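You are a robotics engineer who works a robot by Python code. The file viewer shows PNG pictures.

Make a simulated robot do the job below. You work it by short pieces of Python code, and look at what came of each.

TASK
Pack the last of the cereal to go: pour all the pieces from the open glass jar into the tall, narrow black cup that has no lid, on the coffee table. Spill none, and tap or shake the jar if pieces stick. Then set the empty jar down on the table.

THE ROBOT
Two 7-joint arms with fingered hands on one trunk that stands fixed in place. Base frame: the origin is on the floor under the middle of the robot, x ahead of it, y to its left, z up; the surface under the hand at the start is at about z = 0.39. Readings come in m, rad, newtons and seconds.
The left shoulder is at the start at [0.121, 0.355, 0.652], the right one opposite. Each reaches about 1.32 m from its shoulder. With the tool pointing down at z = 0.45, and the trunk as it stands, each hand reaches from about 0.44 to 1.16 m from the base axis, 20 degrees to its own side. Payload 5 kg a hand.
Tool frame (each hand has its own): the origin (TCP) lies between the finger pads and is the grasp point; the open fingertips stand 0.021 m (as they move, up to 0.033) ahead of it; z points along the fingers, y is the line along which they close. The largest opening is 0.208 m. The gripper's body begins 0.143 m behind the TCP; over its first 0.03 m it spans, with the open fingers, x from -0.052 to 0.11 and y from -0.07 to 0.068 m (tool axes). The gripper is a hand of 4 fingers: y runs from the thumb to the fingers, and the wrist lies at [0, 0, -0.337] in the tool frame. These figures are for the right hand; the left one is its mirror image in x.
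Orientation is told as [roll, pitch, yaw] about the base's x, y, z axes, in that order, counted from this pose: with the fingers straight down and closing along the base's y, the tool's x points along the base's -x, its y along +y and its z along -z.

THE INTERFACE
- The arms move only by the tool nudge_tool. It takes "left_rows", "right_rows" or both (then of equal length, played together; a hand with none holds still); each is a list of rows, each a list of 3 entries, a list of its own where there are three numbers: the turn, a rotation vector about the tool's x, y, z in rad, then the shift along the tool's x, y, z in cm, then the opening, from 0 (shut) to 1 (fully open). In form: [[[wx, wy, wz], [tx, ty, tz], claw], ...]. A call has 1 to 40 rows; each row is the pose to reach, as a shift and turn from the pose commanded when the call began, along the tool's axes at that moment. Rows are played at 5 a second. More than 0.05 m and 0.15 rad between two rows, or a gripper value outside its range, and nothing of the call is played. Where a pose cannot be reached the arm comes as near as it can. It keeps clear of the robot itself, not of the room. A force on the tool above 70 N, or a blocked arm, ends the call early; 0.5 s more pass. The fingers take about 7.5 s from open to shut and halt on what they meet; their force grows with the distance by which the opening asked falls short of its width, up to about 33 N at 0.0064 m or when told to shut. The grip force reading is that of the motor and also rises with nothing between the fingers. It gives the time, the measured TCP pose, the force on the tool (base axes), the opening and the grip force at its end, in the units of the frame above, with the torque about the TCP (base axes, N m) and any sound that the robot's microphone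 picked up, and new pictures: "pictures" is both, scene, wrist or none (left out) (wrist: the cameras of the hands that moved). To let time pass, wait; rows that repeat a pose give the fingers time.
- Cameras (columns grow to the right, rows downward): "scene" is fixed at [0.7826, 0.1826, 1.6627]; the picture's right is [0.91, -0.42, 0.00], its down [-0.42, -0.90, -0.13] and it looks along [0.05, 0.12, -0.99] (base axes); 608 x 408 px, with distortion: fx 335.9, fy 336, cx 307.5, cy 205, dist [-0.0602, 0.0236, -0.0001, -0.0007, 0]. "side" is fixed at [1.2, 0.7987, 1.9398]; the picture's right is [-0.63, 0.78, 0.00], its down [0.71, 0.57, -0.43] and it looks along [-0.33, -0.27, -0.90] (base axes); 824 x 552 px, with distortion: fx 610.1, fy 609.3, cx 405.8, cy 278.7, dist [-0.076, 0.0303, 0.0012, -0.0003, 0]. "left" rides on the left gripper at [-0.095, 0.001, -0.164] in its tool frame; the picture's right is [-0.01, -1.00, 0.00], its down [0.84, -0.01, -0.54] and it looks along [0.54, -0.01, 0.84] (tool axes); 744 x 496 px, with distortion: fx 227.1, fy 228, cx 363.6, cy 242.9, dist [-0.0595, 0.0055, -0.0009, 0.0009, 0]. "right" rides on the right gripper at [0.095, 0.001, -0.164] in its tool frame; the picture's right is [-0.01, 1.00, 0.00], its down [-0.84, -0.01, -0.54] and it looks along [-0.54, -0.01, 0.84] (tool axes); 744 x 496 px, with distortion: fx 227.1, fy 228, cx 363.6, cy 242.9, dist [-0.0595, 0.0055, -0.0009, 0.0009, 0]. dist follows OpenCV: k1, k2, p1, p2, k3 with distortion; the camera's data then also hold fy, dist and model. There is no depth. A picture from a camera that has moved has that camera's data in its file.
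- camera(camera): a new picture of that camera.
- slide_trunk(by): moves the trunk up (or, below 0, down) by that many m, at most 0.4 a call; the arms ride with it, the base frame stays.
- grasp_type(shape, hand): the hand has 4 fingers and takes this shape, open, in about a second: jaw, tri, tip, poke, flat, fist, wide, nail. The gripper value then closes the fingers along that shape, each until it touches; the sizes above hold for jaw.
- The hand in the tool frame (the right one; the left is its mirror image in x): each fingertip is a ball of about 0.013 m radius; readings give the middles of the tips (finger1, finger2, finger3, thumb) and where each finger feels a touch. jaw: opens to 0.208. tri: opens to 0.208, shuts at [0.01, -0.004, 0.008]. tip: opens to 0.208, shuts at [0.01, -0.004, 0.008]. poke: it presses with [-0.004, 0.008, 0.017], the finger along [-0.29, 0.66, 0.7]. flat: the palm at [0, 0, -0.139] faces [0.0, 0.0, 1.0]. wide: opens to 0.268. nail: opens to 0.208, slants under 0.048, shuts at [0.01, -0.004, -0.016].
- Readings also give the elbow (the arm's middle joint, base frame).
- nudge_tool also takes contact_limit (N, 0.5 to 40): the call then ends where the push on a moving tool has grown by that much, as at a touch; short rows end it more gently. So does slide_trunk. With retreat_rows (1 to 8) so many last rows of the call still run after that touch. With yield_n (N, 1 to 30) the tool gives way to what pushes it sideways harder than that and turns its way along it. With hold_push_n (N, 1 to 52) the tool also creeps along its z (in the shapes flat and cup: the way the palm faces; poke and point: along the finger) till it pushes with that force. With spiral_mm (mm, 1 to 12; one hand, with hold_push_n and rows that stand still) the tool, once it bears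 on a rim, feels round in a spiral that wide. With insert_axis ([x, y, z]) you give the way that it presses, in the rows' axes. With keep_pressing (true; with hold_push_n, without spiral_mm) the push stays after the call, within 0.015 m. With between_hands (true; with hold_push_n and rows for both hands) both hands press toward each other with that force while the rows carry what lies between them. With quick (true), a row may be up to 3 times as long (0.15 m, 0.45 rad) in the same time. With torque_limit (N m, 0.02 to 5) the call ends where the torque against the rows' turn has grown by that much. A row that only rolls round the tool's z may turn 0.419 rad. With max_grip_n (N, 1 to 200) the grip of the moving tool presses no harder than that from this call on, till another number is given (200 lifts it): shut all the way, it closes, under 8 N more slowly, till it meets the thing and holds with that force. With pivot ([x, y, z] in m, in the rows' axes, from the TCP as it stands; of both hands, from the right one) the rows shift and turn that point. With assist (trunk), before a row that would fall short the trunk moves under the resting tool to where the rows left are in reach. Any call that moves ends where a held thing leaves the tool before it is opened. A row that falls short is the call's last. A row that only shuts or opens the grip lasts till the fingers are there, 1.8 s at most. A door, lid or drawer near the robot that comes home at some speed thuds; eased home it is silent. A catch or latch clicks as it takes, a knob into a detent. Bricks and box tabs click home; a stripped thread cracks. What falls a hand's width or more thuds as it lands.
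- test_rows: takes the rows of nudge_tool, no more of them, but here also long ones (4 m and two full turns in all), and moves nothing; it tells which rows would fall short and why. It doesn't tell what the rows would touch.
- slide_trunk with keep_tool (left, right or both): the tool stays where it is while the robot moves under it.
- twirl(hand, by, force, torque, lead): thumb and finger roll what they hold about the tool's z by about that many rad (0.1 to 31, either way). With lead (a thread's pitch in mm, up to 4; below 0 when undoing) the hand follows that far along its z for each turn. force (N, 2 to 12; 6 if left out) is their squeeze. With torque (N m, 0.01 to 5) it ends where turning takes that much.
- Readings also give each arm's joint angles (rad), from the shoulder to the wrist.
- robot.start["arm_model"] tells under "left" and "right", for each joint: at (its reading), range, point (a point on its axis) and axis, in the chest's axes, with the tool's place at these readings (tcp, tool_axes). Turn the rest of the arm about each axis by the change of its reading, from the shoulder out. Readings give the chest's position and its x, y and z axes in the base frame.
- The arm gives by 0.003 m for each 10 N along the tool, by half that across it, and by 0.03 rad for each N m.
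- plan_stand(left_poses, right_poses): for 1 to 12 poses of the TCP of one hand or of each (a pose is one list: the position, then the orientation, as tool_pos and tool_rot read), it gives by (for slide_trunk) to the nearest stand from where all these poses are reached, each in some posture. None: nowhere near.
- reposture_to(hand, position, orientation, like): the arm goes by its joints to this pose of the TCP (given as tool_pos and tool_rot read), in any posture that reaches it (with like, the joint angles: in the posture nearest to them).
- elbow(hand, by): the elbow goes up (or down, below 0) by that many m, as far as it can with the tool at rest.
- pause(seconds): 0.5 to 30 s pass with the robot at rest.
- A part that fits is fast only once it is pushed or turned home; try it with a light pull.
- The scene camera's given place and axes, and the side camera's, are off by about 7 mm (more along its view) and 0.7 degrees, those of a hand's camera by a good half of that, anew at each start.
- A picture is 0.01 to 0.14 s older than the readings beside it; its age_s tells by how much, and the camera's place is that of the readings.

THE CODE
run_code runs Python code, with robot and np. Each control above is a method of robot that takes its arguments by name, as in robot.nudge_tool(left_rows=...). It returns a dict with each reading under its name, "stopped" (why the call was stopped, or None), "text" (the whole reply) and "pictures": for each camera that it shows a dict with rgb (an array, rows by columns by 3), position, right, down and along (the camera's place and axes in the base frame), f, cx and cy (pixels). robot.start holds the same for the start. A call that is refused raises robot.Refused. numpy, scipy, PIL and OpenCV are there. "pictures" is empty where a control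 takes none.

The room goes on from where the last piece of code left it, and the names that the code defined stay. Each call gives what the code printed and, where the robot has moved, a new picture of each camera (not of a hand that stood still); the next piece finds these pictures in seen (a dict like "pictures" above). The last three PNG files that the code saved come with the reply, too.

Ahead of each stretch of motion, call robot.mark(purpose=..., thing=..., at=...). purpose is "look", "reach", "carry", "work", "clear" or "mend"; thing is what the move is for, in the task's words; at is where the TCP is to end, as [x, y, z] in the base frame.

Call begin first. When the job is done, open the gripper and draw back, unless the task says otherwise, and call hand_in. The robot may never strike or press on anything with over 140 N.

Request:
begin()

```text
The code runs in /workdir/runs/start0.
time: 0.0
left_tool_pos: [0.6246, 0.6942, 0.8424]
left_tool_rot: [0.0, -0.002, 0.428]
left_ft_force: [-1.1, 0.5, 1.1]
left_moment: [-0.02, -0.01, -0.02]
left_width: 0.2076
left_grasp_force: 0.1
left_shape: jaw
left_fingertips: [[-0.028, 0.1174, 0.0087], [0.0288, 0.1161, 0.0082], [0.0287, -0.1165, 0.0079], [-0.0291, -0.1173, 0.0082]]
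left_joint angles: [0.337, 2.332, 0.368, 1.375, -0.833, 1.888, -1.035]
left_elbow: [0.1843, 0.7159, 1.0073]
right_tool_pos: [0.6746, -0.0006, 0.9622]
right_tool_rot: [0.004, -0.009, 0.428]
right_ft_force: [0.3, 0.1, 0.1]
right_moment: [0.0, 0.0, -0.01]
right_width: 0.2081
right_grasp_force: 0.1
right_shape: jaw
right_fingertips: [[0.0291, 0.1157, 0.0095], [-0.0288, 0.1164, 0.009], [-0.0286, -0.1155, 0.0086], [0.0287, -0.1172, 0.0082]]
right_joint angles: [2.96, 0.012, -1.812, 0.874, -0.66, 2.011, 2.1]
right_elbow: [0.416, -0.3241, 1.0665]
trunk travel left (down, up): [-0.038, 0.583]
chest position: [0.1027, 0.0004, 0.6589]
chest axes: [[0.9132, 0.0, -0.4075], [0.0, 1.0, 0.0], [0.4075, 0.0, 0.9132]]
at 0 s; pictures: scene, right, left, side
```

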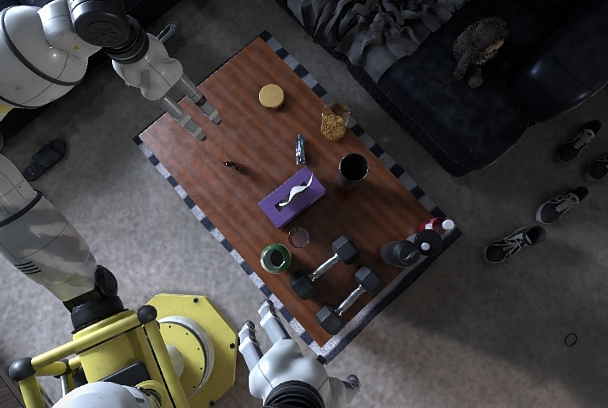

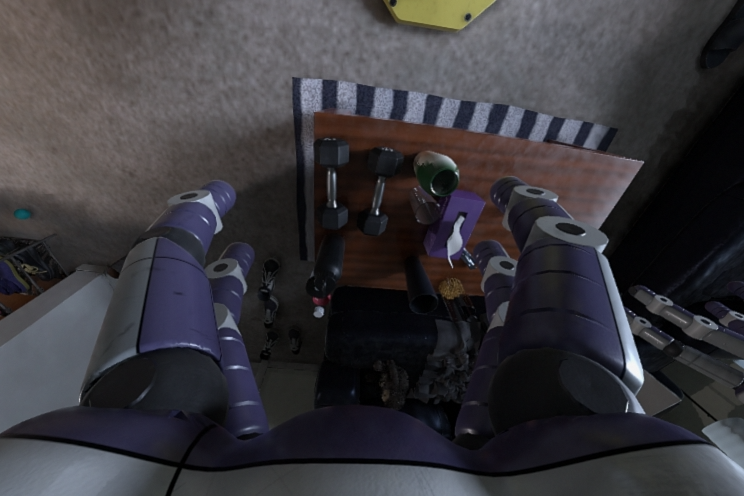

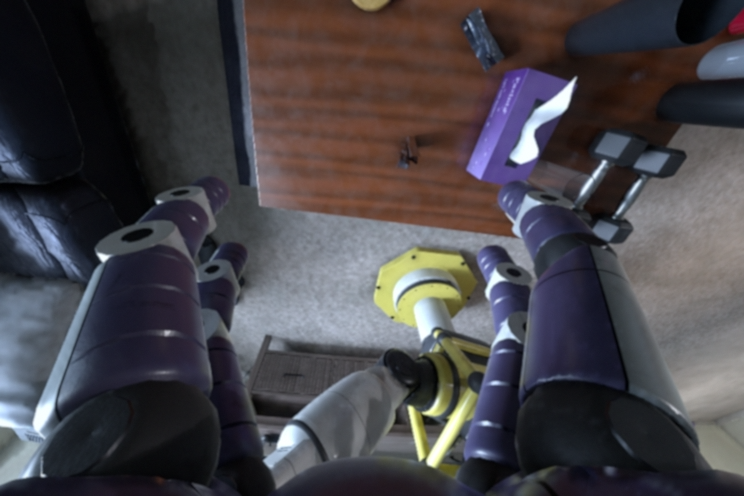

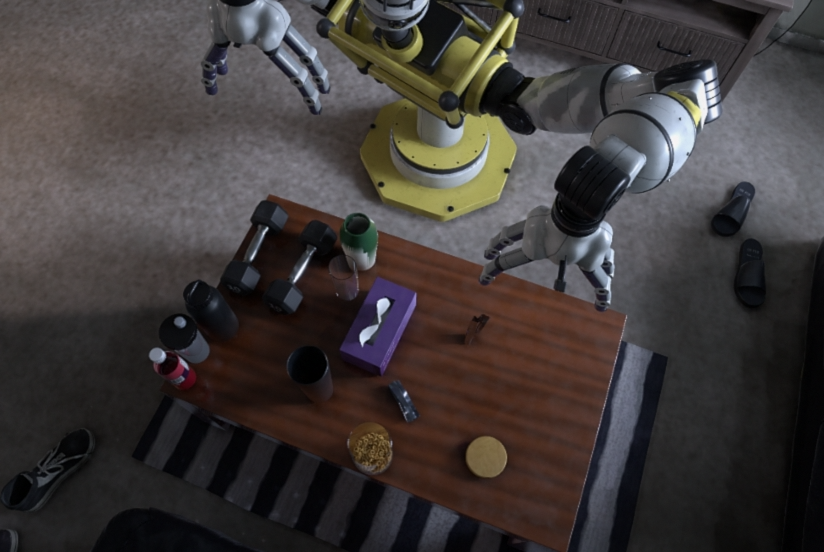

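```python
import cv2, pprint
from PIL import Image
S=robot.start
for k,v in S.items():
    if k not in('pictures','text'): print(k, v)
for n,p in S['pictures'].items():
    print(n,{k:v for k,v in p.items() if k!='rgb'},p['rgb'].shape)
def crop(p,box,s,name,g=0.7):
    im=p['rgb'] if isinstance(p,dict) else p
    x0,y0,x1,y1=box
    c=im[y0:y1,x0:x1]
    c=cv2.resize(c,None,fx=s,fy=s,interpolation=cv2.INTER_CUBIC)
    c=(255*(c/255.)**g).astype(np.uint8)
    Image.fromarray(c).save(name)
crop(S['pictures']['side'],(260,320,440,500),6,'a.png')
crop(S['pictures']['scene'],(270,85,390,205),8,'b.png')
crop(S['pictures']['right'],(380,220,510,340),8,'c.png')
```

```text
stopped None
time 0.0
left_tool_pos [0.6246, 0.6942, 0.8424]
left_tool_rot [0.0, -0.002, 0.428]
left_ft_force [-1.1, 0.5, 1.1]
left_moment [-0.02, -0.01, -0.02]
left_width 0.2076
left_grasp_force 0.1
left_shape jaw
left_fingertips [[-0.028, 0.1174, 0.0087], [0.0288, 0.1161, 0.0082], [0.0287, -0.1165, 0.0079], [-0.0291, -0.1173, 0.0082]]
left_joint angles [0.337, 2.332, 0.368, 1.375, -0.833, 1.888, -1.035]
left_elbow [0.1843, 0.7159, 1.0073]
right_tool_pos [0.6746, -0.0006, 0.9622]
right_tool_rot [0.004, -0.009, 0.428]
right_ft_force [0.3, 0.1, 0.1]
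right_moment [0.0, 0.0, -0.01]
right_width 0.2081
right_grasp_force 0.1
right_shape jaw
right_fingertips [[0.0291, 0.1157, 0.0095], [-0.0288, 0.1164, 0.009], [-0.0286, -0.1155, 0.0086], [0.0287, -0.1172, 0.0082]]
right_joint angles [2.96, 0.012, -1.812, 0.874, -0.66, 2.011, 2.1]
right_elbow [0.416, -0.3241, 1.0665]
trunk travel left (down, up) [-0.038, 0.583]
chest position [0.1027, 0.0004, 0.6589]
chest axes [[0.9132, 0.0, -0.4075], [0.0, 1.0, 0.0], [0.4075, 0.0, 0.9132]]
arm_model {'left': {'at': [0.33772, 2.33211, 0.36774, 1.37602, -0.83287, 1.88862, -1.03446], 'range': [[-1.15192, 2.96706], [-0.40143, 2.56563], [-2.56563, 2.56563], [0.03491, 2.51327], [-2.86234, 2.86234], [-2.00713, 2.00713], [-3.00197, 3.00197]], 'point': [[0.02, 0.2686, 0.0], [0.02, 0.3553, 0.0], [-0.0149, 0.466, 0.0995], [-0.0669, 0.715, 0.3523], [0.0297, 0.7277, 0.4729], [0.2648, 0.6947, 0.6873], [0.2872, 0.6947, 0.6371]], 'axis': [[0.0, -1.0, 0.0], [0.9435, 0.0, 0.3313], [0.2285, -0.724, -0.6509], [0.563, 0.6437, -0.5183], [-0.735, 0.1031, -0.6702], [0.0991, 0.9941, 0.0443], [-0.4076, 0.0, 0.9132]], 'slides': [False, False, False, False, False, False, False], 'tcp': [0.4022, 0.6947, 0.3794], 'tool_axes': [[-0.831, -0.4146, -0.3709], [-0.3787, 0.91, -0.169], [0.4076, 0.0, -0.9132]]}, 'right': {'at': [2.96008, 0.01239, -1.81148, 0.87354, -0.66026, 2.00992, 2.09998], 'range': [[-1.15192, 2.96706], [-0.40143, 2.56563], [-2.56563, 2.56563], [0.03491, 2.51327], [-2.86234, 2.86234], [-2.00713, 2.00713], [-3.00197, 3.00197]], 'point': [[0.02, -0.2686, 0.0], [0.02, -0.3553, 0.0], [0.0476, -0.3572, 0.1504], [0.1208, -0.3255, 0.5], [0.1651, -0.2382, 0.6203], [0.2602, -0.0026, 0.8146], [0.2829, -0.0022, 0.7645]], 'axis': [[0.0, -1.0, 0.0], [0.9836, 0.0, -0.1806], [0.1806, -0.0124, 0.9835], [-0.9547, 0.2383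, 0.1783], [0.2973, 0.7365, 0.6076], [-0.7458, 0.5764, -0.3338], [0.4131, 0.0072, -0.9107]], 'slides': [False, False, False, False, False, False, False], 'tcp': [0.3995, -0.0002, 0.5076], 'tool_axes': [[-0.8276, -0.4144, -0.3787], [-0.3801, 0.9101, -0.1652], [0.4131, 0.0072, -0.9107]]}}
scene {'position': array([0.7826, 0.1826, 1.6627]), 'right': array([ 0.9061, -0.423 ,  0.    ]), 'down': array([-0.4196, -0.8988, -0.1269]), 'along': array([ 0.0537,  0.115 , -0.9919]), 'f': 335.9, 'cx': 307.5, 'cy': 205.0, 'fy': 336.0, 'dist': array([-0.0602,  0.0236, -0.0001, -0.0007,  0.    ]), 'model': 'radial', 'age_s': 0.025} (408, 608, 3)
right {'position': array([ 0.5864, -0.0391,  1.1243]), 'right': array([-0.4027,  0.9153,  0.0054]), 'down': array([0.7683, 0.3348, 0.5455]), 'along': array([ 0.4976,  0.2239, -0.8381]), 'f': 227.1, 'cx': 363.6, 'cy': 242.9, 'fy': 228.0, 'dist': array([-0.0595,  0.0055, -0.0009,  0.0009,  0.    ]), 'model': 'radial', 'age_s': 0.031} (496, 744, 3)
left {'position': array([0.7095, 0.7353, 1.0058]), 'right': array([ 0.4275, -0.904 ,  0.0019]), 'down': array([-0.7627, -0.3595,  0.5377]), 'along': array([-0.4853, -0.2313, -0.8432]), 'f': 227.1, 'cx': 363.6, 'cy': 242.9, 'fy': 228.0, 'dist': array([-0.0595,  0.0055, -0.0009,  0.0009,  0.    ]), 'model': 'radial', 'age_s': 0.013} (496, 744, 3)
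side {'position': array([1.2   , 0.7987, 1.9398]), 'right': array([-0.6261,  0.7797,  0.    ]), 'down': array([ 0.7055,  0.5665, -0.4258]), 'along': array([-0.332 , -0.2666, -0.9048]), 'f': 610.1, 'cx': 405.8, 'cy': 278.7, 'fy': 609.3, 'dist': array([-0.076 ,  0.0303,  0.0012, -0.0003,  0.    ]), 'model': 'radial', 'age_s': 0.045} (552, 824, 3)
at 0 s; pictures: a.png, b.png, c.png
```

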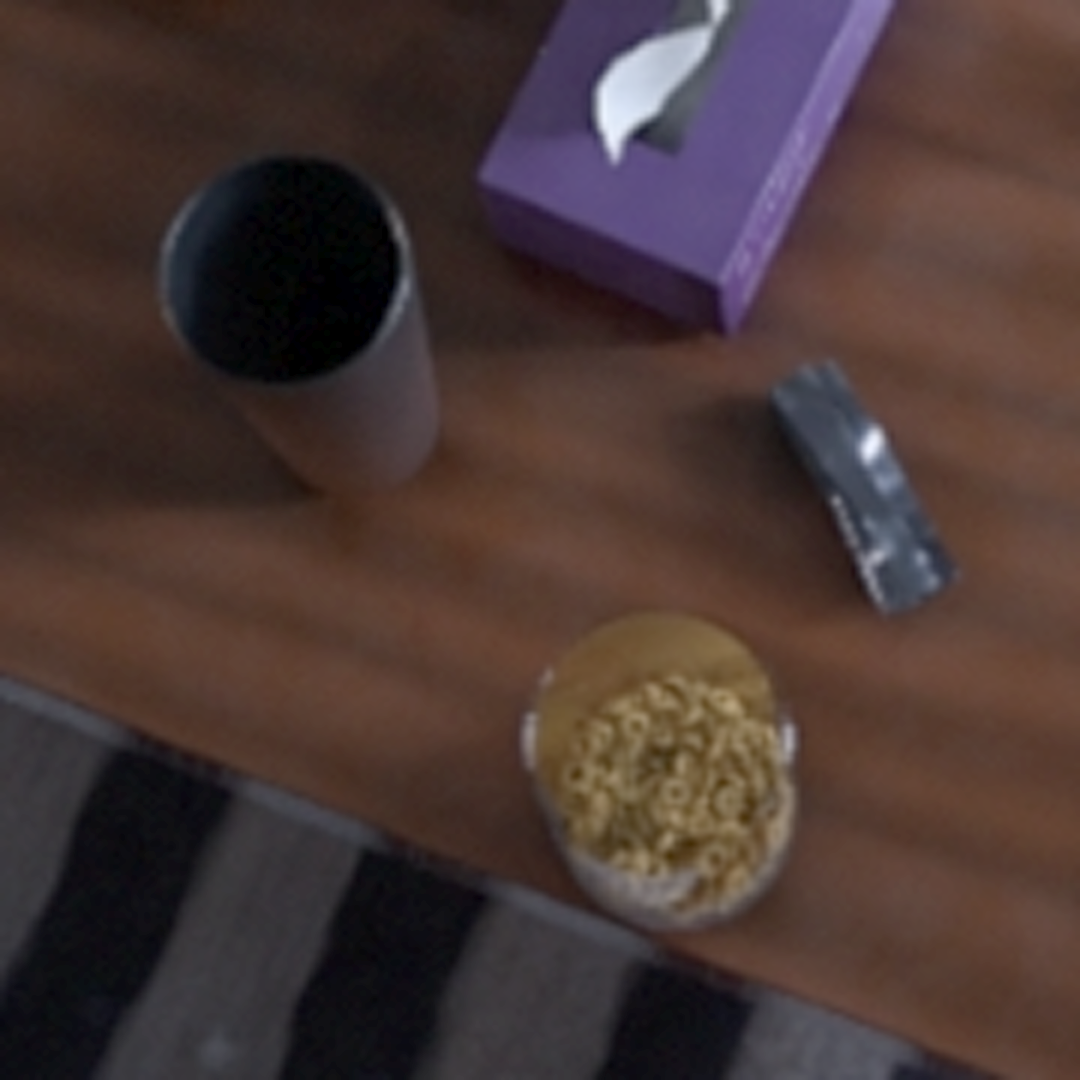

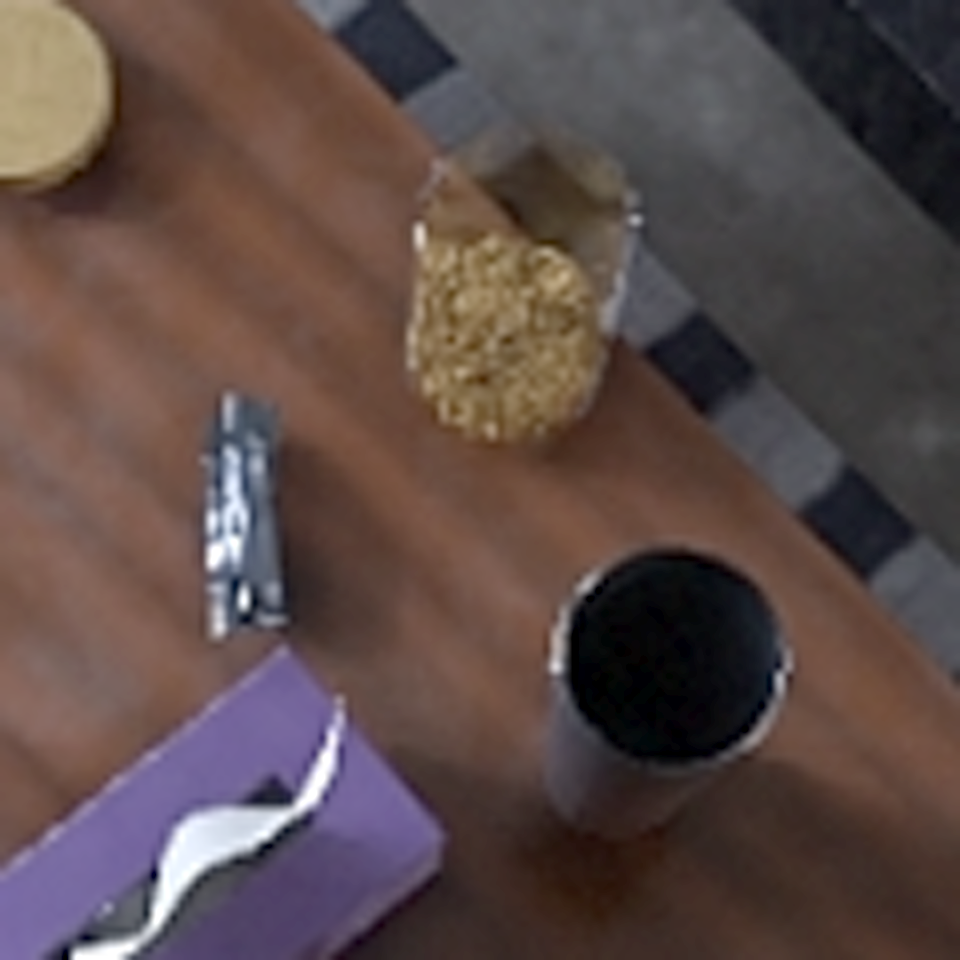

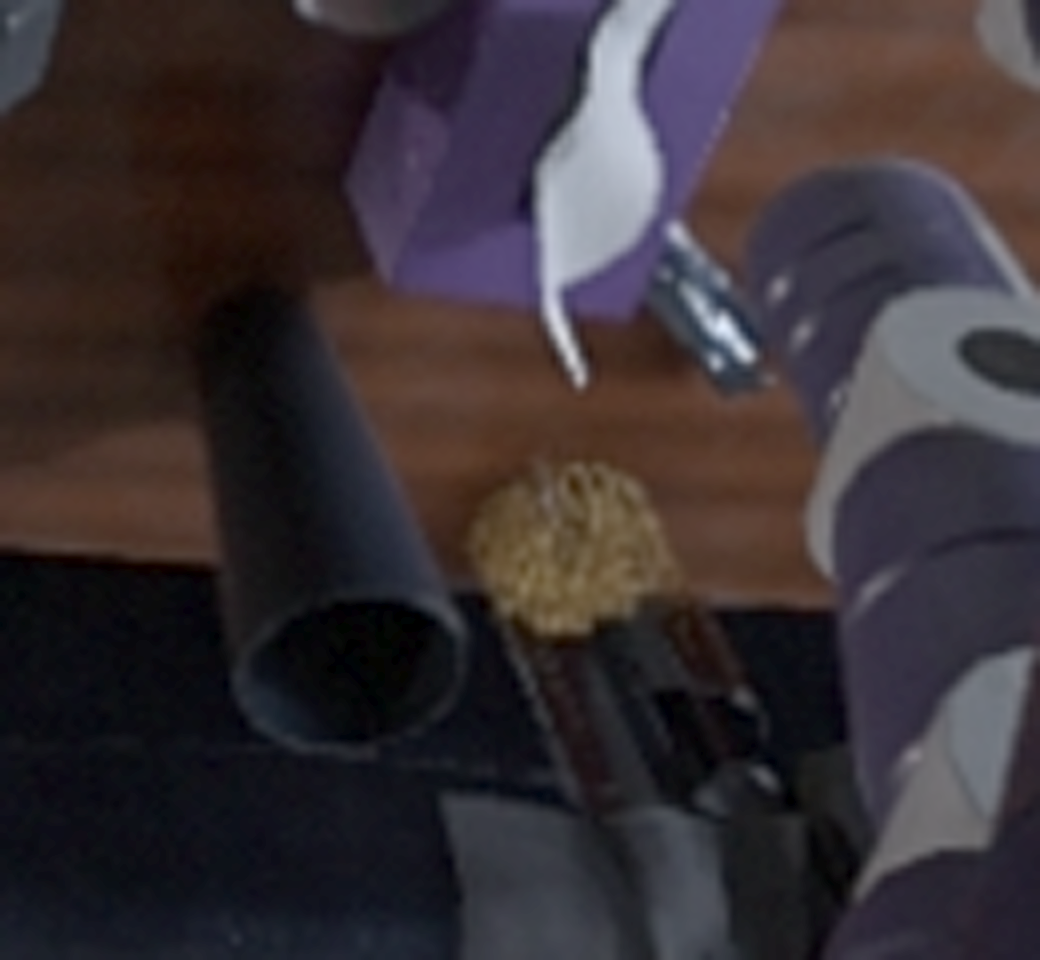

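```python
from scipy.spatial.transform import Rotation as Rot
from scipy.optimize import least_squares
P0=S['pictures']
def K(p): return np.array([[p['f'],0,p['cx']],[0,p['fy'],p['cy']],[0,0,1]])
def Rc(p): return np.array([p['right'],p['down'],p['along']])
def ray(p,uv):
    x=cv2.undistortPointsIter(np.array([[uv]],float),K(p),np.array(p['dist']),None,None,(3,100,1e-9))[0,0]
    d=Rc(p).T@np.array([x[0],x[1],1]); return np.array(p['position']),d/np.linalg.norm(d)
def onz(p,uv,z):
    o,d=ray(p,uv); return o+d*(z-o[2])/d[2]
def proj(p,X):
    X=np.atleast_2d(X); c=(X-np.array(p['position']))@Rc(p).T
    return cv2.projectPoints(c,np.zeros(3),np.zeros(3),K(p),np.array(p['dist']))[0][:,0]
def tri(*obs):
    A=np.zeros((3,3));b=np.zeros(3);rs=[ray(p,uv) for p,uv in obs]
    for o,d in rs:
        M=np.eye(3)-np.outer(d,d);A+=M;b+=M@o
    X=np.linalg.solve(A,b)
    return X.round(4),[round(float(np.linalg.norm(np.cross(X-o,d))),4) for o,d in rs]
sd=lambda x,y:(260+(x+.5)/6-.5,320+(y+.5)/6-.5)
sc=lambda x,y:(270+(x+.5)/8-.5,85+(y+.5)/8-.5)
rr=lambda x,y:(380+(x+.5)/8-.5,220+(y+.5)/8-.5)
print('cup rim',tri((P0['side'],sd(287,268)),(P0['scene'],sc(672,657)),(P0['right'],rr(350,672))))
print('cup rim',tri((P0['side'],sd(287,268)),(P0['scene'],sc(672,657))))
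print('jar rim',tri((P0['side'],sd(658,740)),(P0['scene'],sc(527,228))))
print('cereal',tri((P0['side'],sd(675,785)),(P0['scene'],sc(508,325)),(P0['right'],rr(580,570))))
print('box corner',tri((P0['side'],sd(722,287)),(P0['scene'],sc(285,648)),(P0['right'],rr(632,318))))
print('box corner2',tri((P0['side'],sd(480,178)),(P0['scene'],sc(445,836)),(P0['right'],rr(388,287))))
print('table corner',tri((P0['side'],(626,315)),(P0['scene'],(138,136)),(P0['right'],(643,161)),(P0['left'],(259,206))))
print('table corner',tri((P0['side'],(269,194)),(P0['scene'],(321,347)),(P0['right'],(314,112))))
for uv in[(260,36),(138,136),(321,347),(441,222)]: print(onz(P0['scene'],uv,.39))
crop(P0['side'],(130,170,650,552),2,'a.png')
crop(P0['left'],(340,0,744,260),3,'b.png')
crop(P0['right'],(280,90,660,360),3,'c.png')
```

```text
cup rim (array([1.0221, 0.3631, 0.6181]), [0.0069, 0.0102, 0.0045])
cup rim (array([1.0229, 0.36  , 0.6005]), [0.0068, 0.0068])
jar rim (array([1.0645, 0.573 , 0.5337]), [0.0085, 0.0085])
cereal (array([1.0611, 0.5729, 0.443 ]), [0.0083, 0.014, 0.0065])
box corner (array([0.8961, 0.4648, 0.4822]), [0.0066, 0.0124, 0.0067])
box corner2 (array([0.9244, 0.3556, 0.4824]), [0.0071, 0.0114, 0.0051])
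table corner (array([0.3451, 0.8855, 0.3929]), [0.0056, 0.0201, 0.0053, 0.014])
table corner (array([ 0.6732, -0.1553,  0.3985]), [0.0029, 0.008, 0.0052])
[0.97207605 1.05353649 0.39      ]
[0.35679707 0.86698188 0.39      ]
[ 0.6748218  -0.16547722  0.39      ]
[1.28745792 0.05414296 0.39      ]
at 0 s; pictures: a.png, b.png, c.png
```

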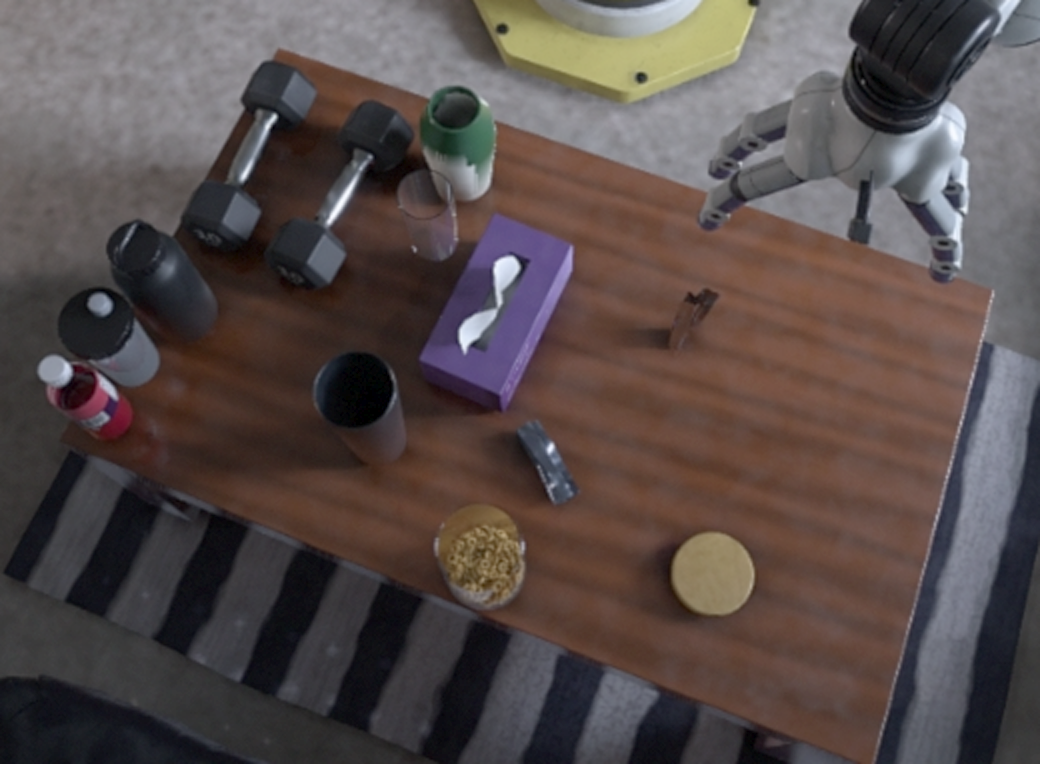

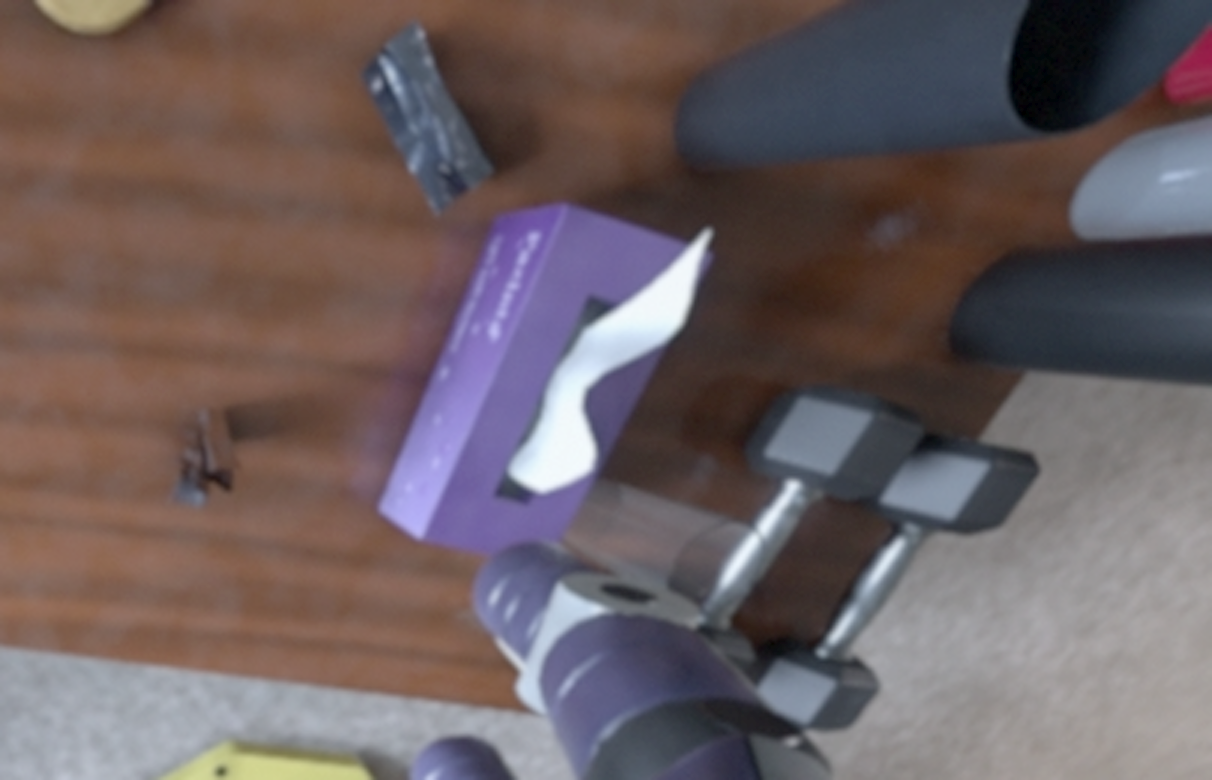

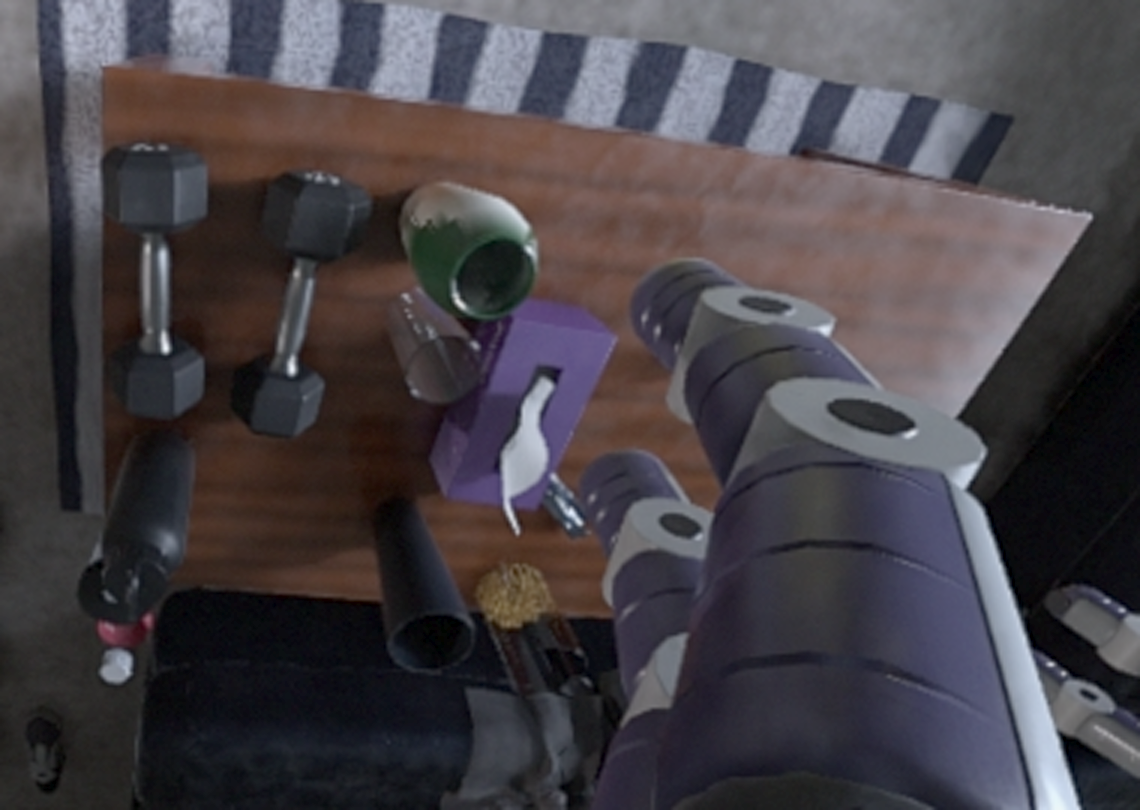

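```python
def avgpic(n,N=6):
    ims=[]
    for i in range(N):
        r=robot.camera(camera=n); p=r['pictures'][n]; ims.append(p['rgb'].astype(float))
    p=dict(p); p['rgb']=np.mean(ims,0).round().astype(np.uint8); return p
A0={n:avgpic(n,4) for n in ['scene','side','left','right']}
print(robot.camera(camera='scene')['text'])
def tiles(p,pts,name,h=12,s=12,cols=4,g=0.7,marks=None):
    T=[]
    im=cv2.copyMakeBorder(p['rgb'],50,50,50,50,cv2.BORDER_CONSTANT)
    for k,(u,v) in pts.items():
        ui,vi=int(round(u)),int(round(v))
        c=im[vi-h+50:vi+h+51,ui-h+50:ui+h+51]
        c=cv2.resize(c,None,fx=s,fy=s,interpolation=cv2.INTER_CUBIC);c=(255*(c/255.)**g).astype(np.uint8).copy()
        x,y=int((u-ui+h+.5)*s),int((v-vi+h+.5)*s)
        cv2.drawMarker(c,(x,y),(0,255,0),cv2.MARKER_CROSS,s*2,1)
        cv2.putText(c,f'{k} {u:.1f},{v:.1f}',(3,14),0,.5,(255,255,0),1)
        T.append(c)
    while len(T)%cols: T.append(T[0]*0)
    Image.fromarray(np.vstack([np.hstack(T[i:i+cols]) for i in range(0,len(T),cols)])).save(name)
lf=lambda x,y:(340+(x+.5)/3-.5,(y+.5)/3-.5)
r3=lambda x,y:(280+(x+.5)/3-.5,90+(y+.5)/3-.5)
s2=lambda x,y:(130+(x+.5)/2-.5,170+(y+.5)/2-.5)
O={'side':{'tA':(626,315),'tB':(269,194),'tC':s2(63,437),'b1':sd(722,287),'b2':sd(480,178),'b3':s2(573,245),'b4':s2(497,213),'tis':sd(615,165),'lid':s2(712,573),'cap':s2(54,370),'vase':s2(455,107)},
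'scene':{'tA':(138,136),'tB':(321,347),'tD':(260,36),'b1':sc(285,648),'b2':sc(445,836),'b3':(258,203),'b4':(277,228),'tis':sc(340,700),'lid':(271,96),'cap':(449,225),'vase':(275,259)},
'right':{'tA':r3(1092,214),'tB':r3(104,67),'b1':rr(632,318),'b2':rr(388,287),'b3':r3(617,337),'tis':rr(583,388),'cap':r3(116,668),'vase':r3(494,279)},
'left':{'tA':(259,206),'b1':lf(565,204),'b2':lf(714,252),'b3':lf(422,541),'tis':lf(711,228)}}
for n,f in zip(['side','scene','right'],'abc'): tiles(A0[n],O[n],f+'.png')
```

```text
taken
at 0 s; pictures: a.png, b.png, c.png
```

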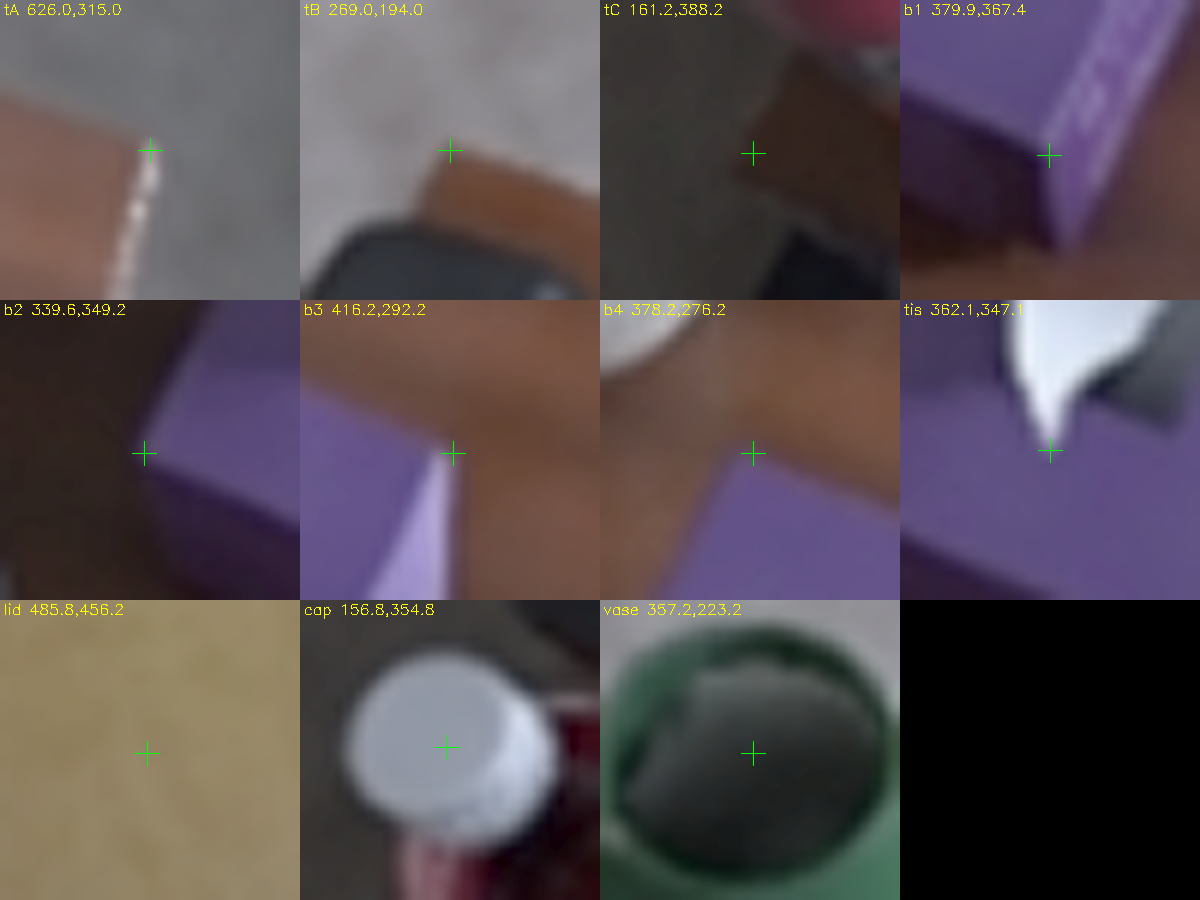

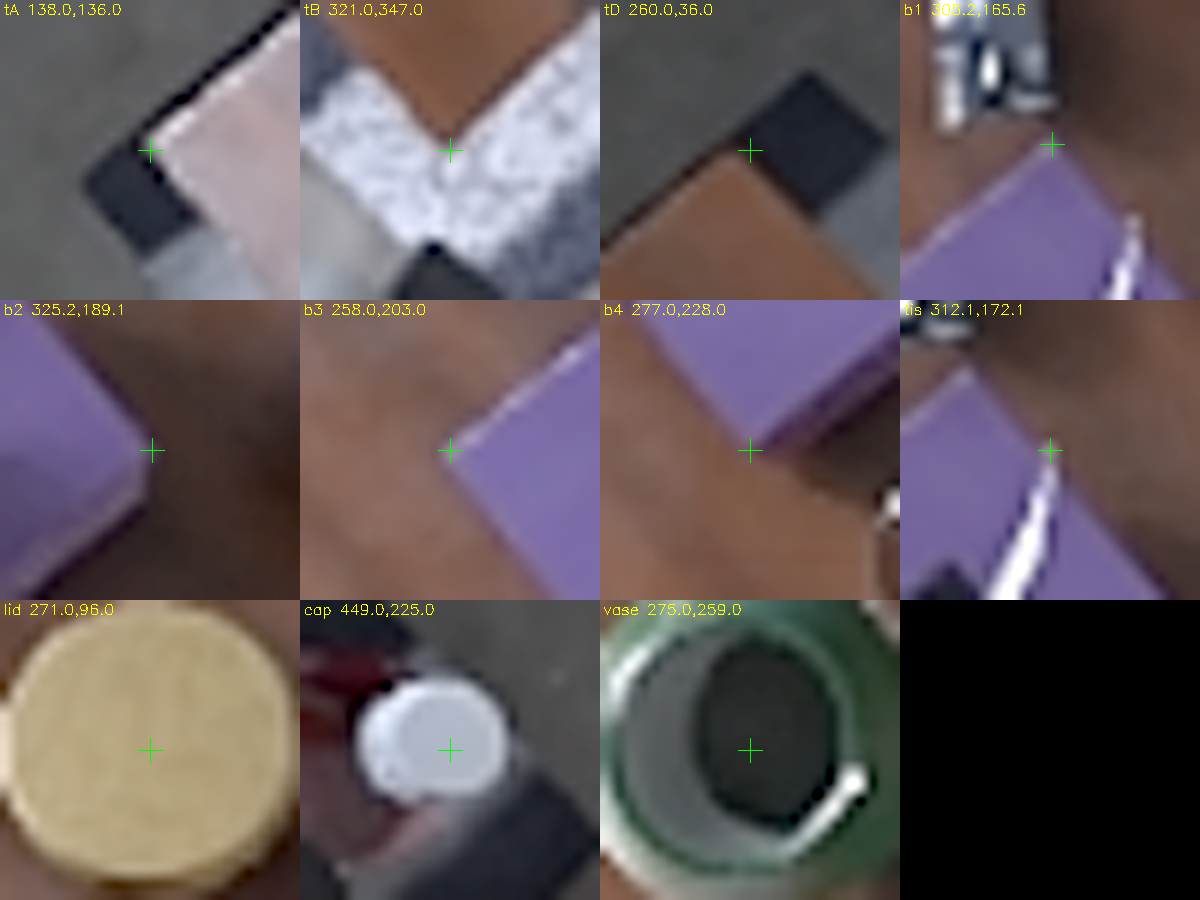

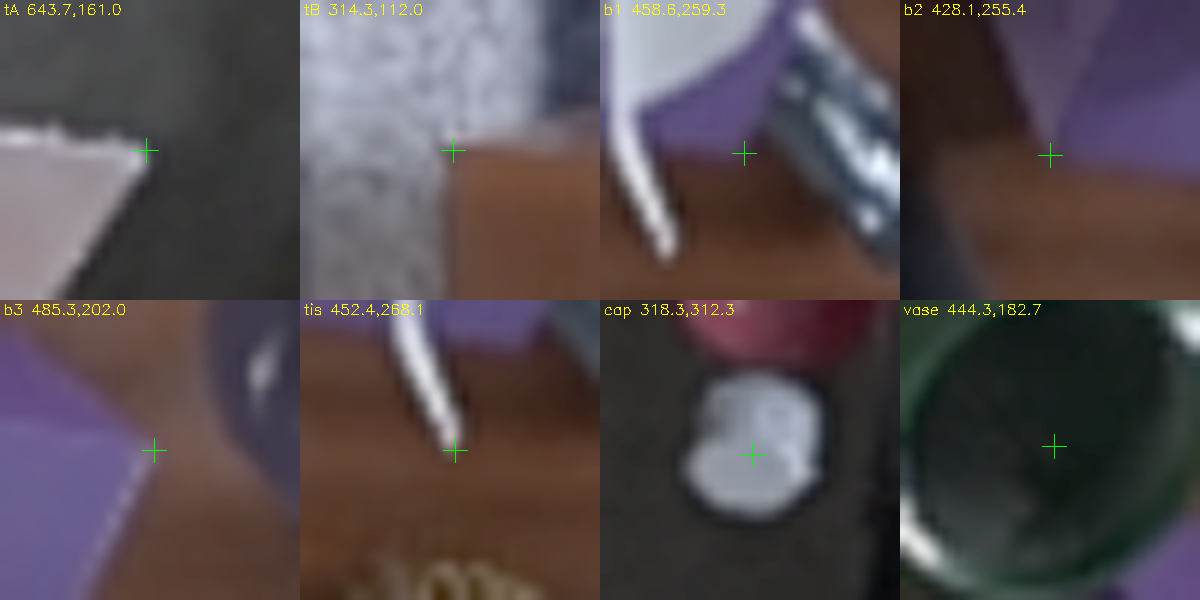

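```python
R0=np.diag([-1.,1,-1])
def rpy2R(r): return Rot.from_euler('xyz',r).as_matrix()@R0
def R2rpy(R): return Rot.from_matrix(R@R0.T).as_euler('xyz')
def pose(r,h): return np.array(r[h+'_tool_pos']),rpy2R(r[h+'_tool_rot'])
O['side']=dict(tA=(626.6,314.5),tB=(268.8,193.2),b1=(379.6,366.8),b2=(339.5,349.2),b3=(415.3,292),b4=(377.2,275.3),tis=(362,346.7),cap=(154.9,353.4))
O['scene']=dict(tA=(137.6,135.3),tB=(320.7,347),b1=(305.3,165.6),b2=(325.2,189.1),b3=(257.7,203),b4=(277,227.5),tis=(312.2,172.7),cap=(449.2,224.0))
O['right']=dict(tA=(644,160.8),tB=(314,111.8),b1=(458.2,259.8),b2=(428.3,255.4),b3=(485,200.6),tis=(452.3,267.8),cap=(317.3,313.9))
tips={}
for h in['left','right']:
    p,R=pose(S,h)
    for i,t in enumerate(S[h+'_fingertips']): tips[h[0]+str(i)]=p+R@np.array(t)
tiles(A0['left'],O['left'],'a.png')
tiles(A0['side'],{k:proj(A0['side'],v)[0] for k,v in tips.items()},'b.png',h=18,s=8)
tiles(A0['scene'],{k:proj(A0['scene'],v)[0] for k,v in tips.items()},'c.png',h=18,s=8)
```

```text
at 0 s; pictures: a.png, b.png, c.png
```

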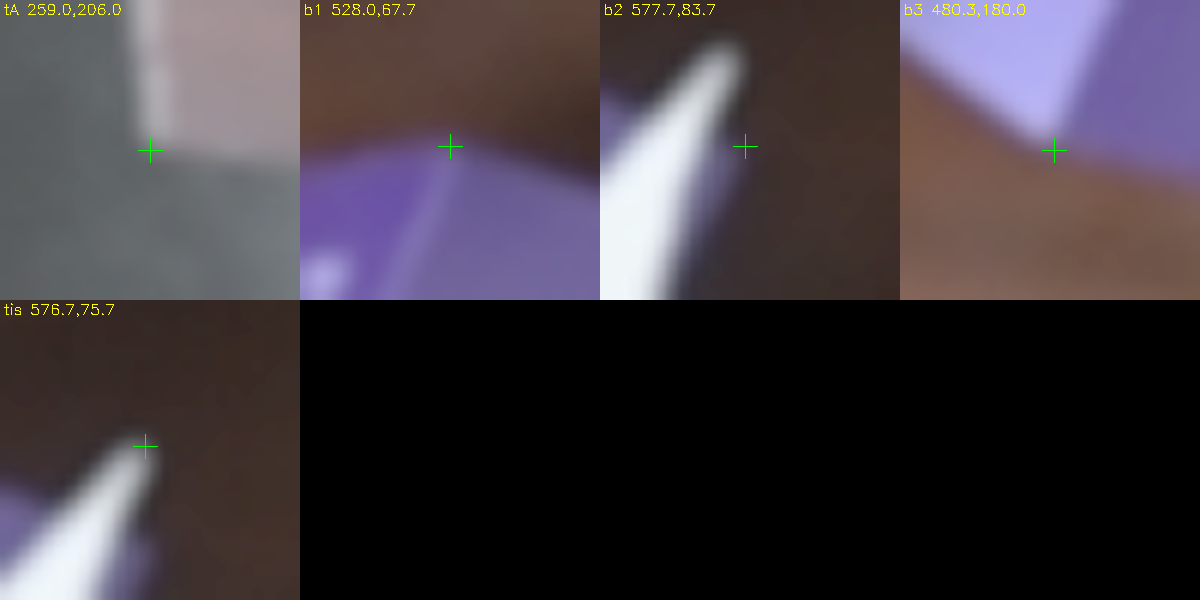

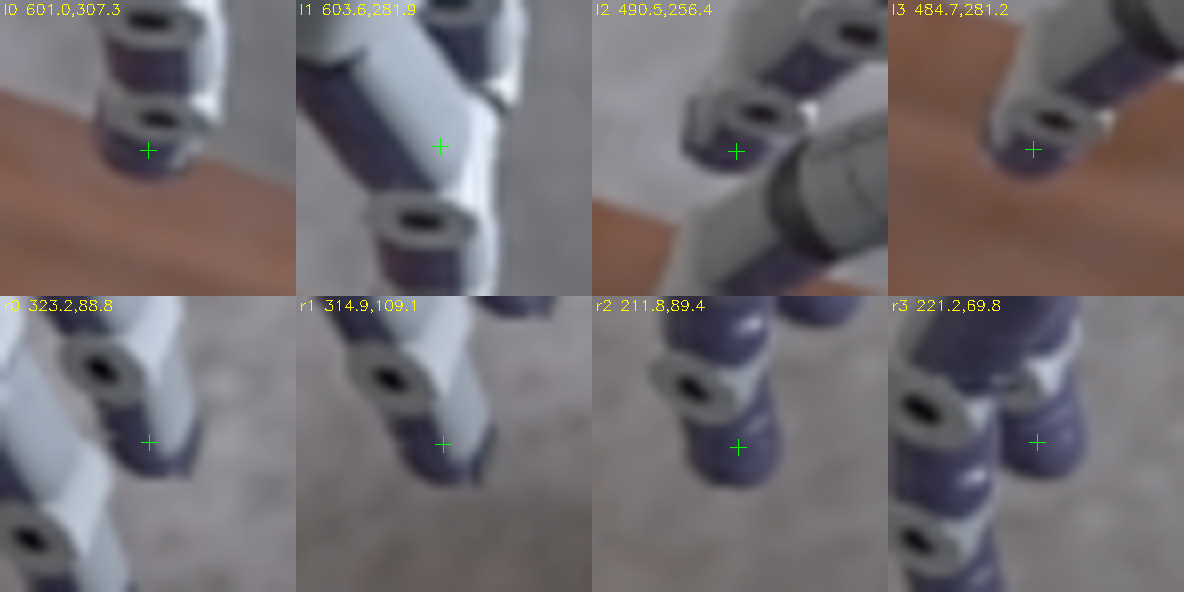

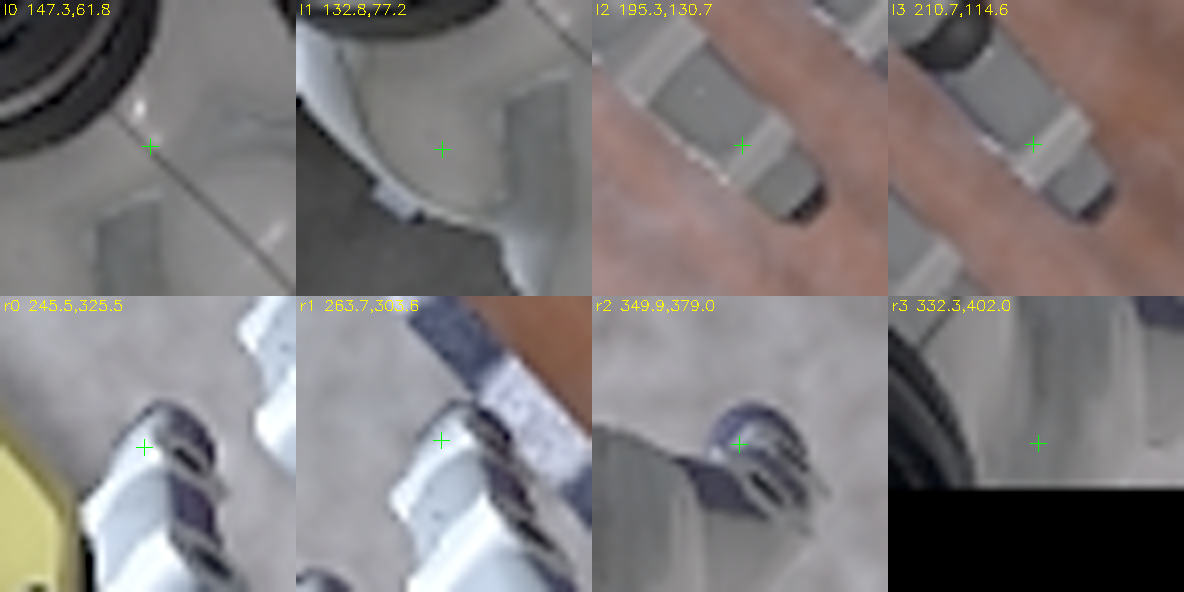

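```python
O['left']=dict(tA=(258.5,206.3),b1=(528.4,67.2),b2=(577.7,84),b3=(480.2,180),tis=(576.6,75.0))
KN={'side':dict(l0=(601,306.0),l2=(490.1,254.2),l3=(484.1,280.1),r0=(323.7,88.0),r1=(315.3,109),r2=(211.4,89),r3=(221.6,69)),
'scene':dict(r0=(248.2,325.2),r1=(266.3,304.1),r2=(351.7,379.5))}
def corr(p,d):
    R=Rc(p); q=dict(p); R2=Rot.from_rotvec(d[:3]).as_matrix()@R
    q['right'],q['down'],q['along']=R2; q['position']=np.array(p['position'])+R.T@d[3:6]; return q
names=['side','scene','right','left']; keys=list(O['side'])
X0=np.array([tri(*[(A0[n],O[n][k]) for n in names if k in O[n]])[0] for k in keys])
sig={'side':[.008]*3+[.005,.005,.008],'scene':[.008]*3+[.005,.005,.008],'right':[.005]*3+[.003,.003,.004],'left':[.005]*3+[.003,.003,.004]}
def res(x):
    r=[];X=dict(zip(keys,x[24:].reshape(-1,3)))
    for i,n in enumerate(names):
        d=x[6*i:6*i+6];p=corr(A0[n],d);r+=list(d/sig[n])
        for k,uv in O[n].items(): r+=list((proj(p,X[k])[0]-uv)/.4)
        for k,uv in KN.get(n,{}).items(): r+=list((proj(p,tips[k])[0]-uv)/.8)
    r+=[(X['tA'][2]-X['tB'][2])/.001,(X['tA'][2]-.39)/.004]+[(X['b1'][2]-X[k][2])/.001 for k in('b2','b3','b4')]
    return np.array(r)
so=least_squares(res,np.r_[np.zeros(24),X0.ravel()],x_scale=.01)
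D={n:so.x[6*i:6*i+6] for i,n in enumerate(names)}
np.set_printoptions(precision=4,suppress=True,linewidth=150)
print(so.cost,len(so.fun),D);print(dict(zip(keys,so.x[24:].reshape(-1,3))))
C={n:corr(A0[n],D[n]) for n in names}
print('cup rim',tri((C['side'],sd(287,268)),(C['scene'],sc(672,657)),(C['right'],rr(350,672))))
print('jar rim',tri((C['side'],sd(658,740)),(C['scene'],sc(527,228))))
print('cereal',tri((C['side'],sd(675,785)),(C['scene'],sc(508,325)),(C['right'],rr(580,570))))
def circ(c,r,ax=(0,0,1),n=60):
    ax=np.array(ax,float);ax/=np.linalg.norm(ax);u=np.cross(ax,[1,0,0]);u/=np.linalg.norm(u);v=np.cross(ax,u)
    t=np.linspace(0,2*np.pi,n,endpoint=False)[:,None];return np.array(c)+r*(np.cos(t)*u+np.sin(t)*v)
def over(p,box,s,curves,name=None,g=.7):
    x0,y0,x1,y1=box
    c=cv2.resize(p['rgb'][y0:y1,x0:x1],None,fx=s,fy=s,interpolation=cv2.INTER_CUBIC);c=(255*(c/255.)**g).astype(np.uint8).copy()
    for X,col in curves:
        for u,v in proj(p,X):
            if abs(u)<3000 and abs(v)<3000: cv2.circle(c,(int((u-x0+.5)*s),int((v-y0+.5)*s)),1,col,-1)
    if name: Image.fromarray(c).save(name)
    return c
for h,f in(('left','a'),('right','b')):
    over(C[h],(160,160,570,310),3,[(circ(tips[h[0]+str(i)],.013,tips[h[0]+str(i)]-C[h]['position'],30),(0,255,0)) for i in range(4)],f+'.png')
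```

```text
32.49795052678879 105 {'side': array([ 0.0041, -0.0034, -0.0019, -0.0049, -0.0024, -0.0058]), 'scene': array([-0.0113,  0.0085,  0.0064, -0.0001,  0.0025, -0.0137]), 'right': array([-0.0038,  0.0017,  0.0002,  0.0005,  0.0012,  0.0014]), 'left': array([-0.0007, -0.0006, -0.0003,  0.003 ,  0.0018,  0.0118])}
{'tA': array([0.3398, 0.8918, 0.393 ]), 'tB': array([ 0.6714, -0.1531,  0.3933]), 'b1': array([0.8961, 0.4716, 0.4774]), 'b2': array([0.9242, 0.3617, 0.4775]), 'b3': array([0.6798, 0.4143, 0.4771]), 'b4': array([0.7076, 0.3059, 0.4777]), 'tis': array([0.9014, 0.4222, 0.5473]), 'cap': array([1.2262, 0.0706, 0.6014])}
cup rim (array([1.0237, 0.3691, 0.6144]), [0.0012, 0.0007, 0.0013])
jar rim (array([1.0643, 0.5824, 0.5501]), [0.0004, 0.0004])
cereal (array([1.0629, 0.5819, 0.4375]), [0.0008, 0.0006, 0.0002])
at 0 s; pictures: a.png, b.png
```

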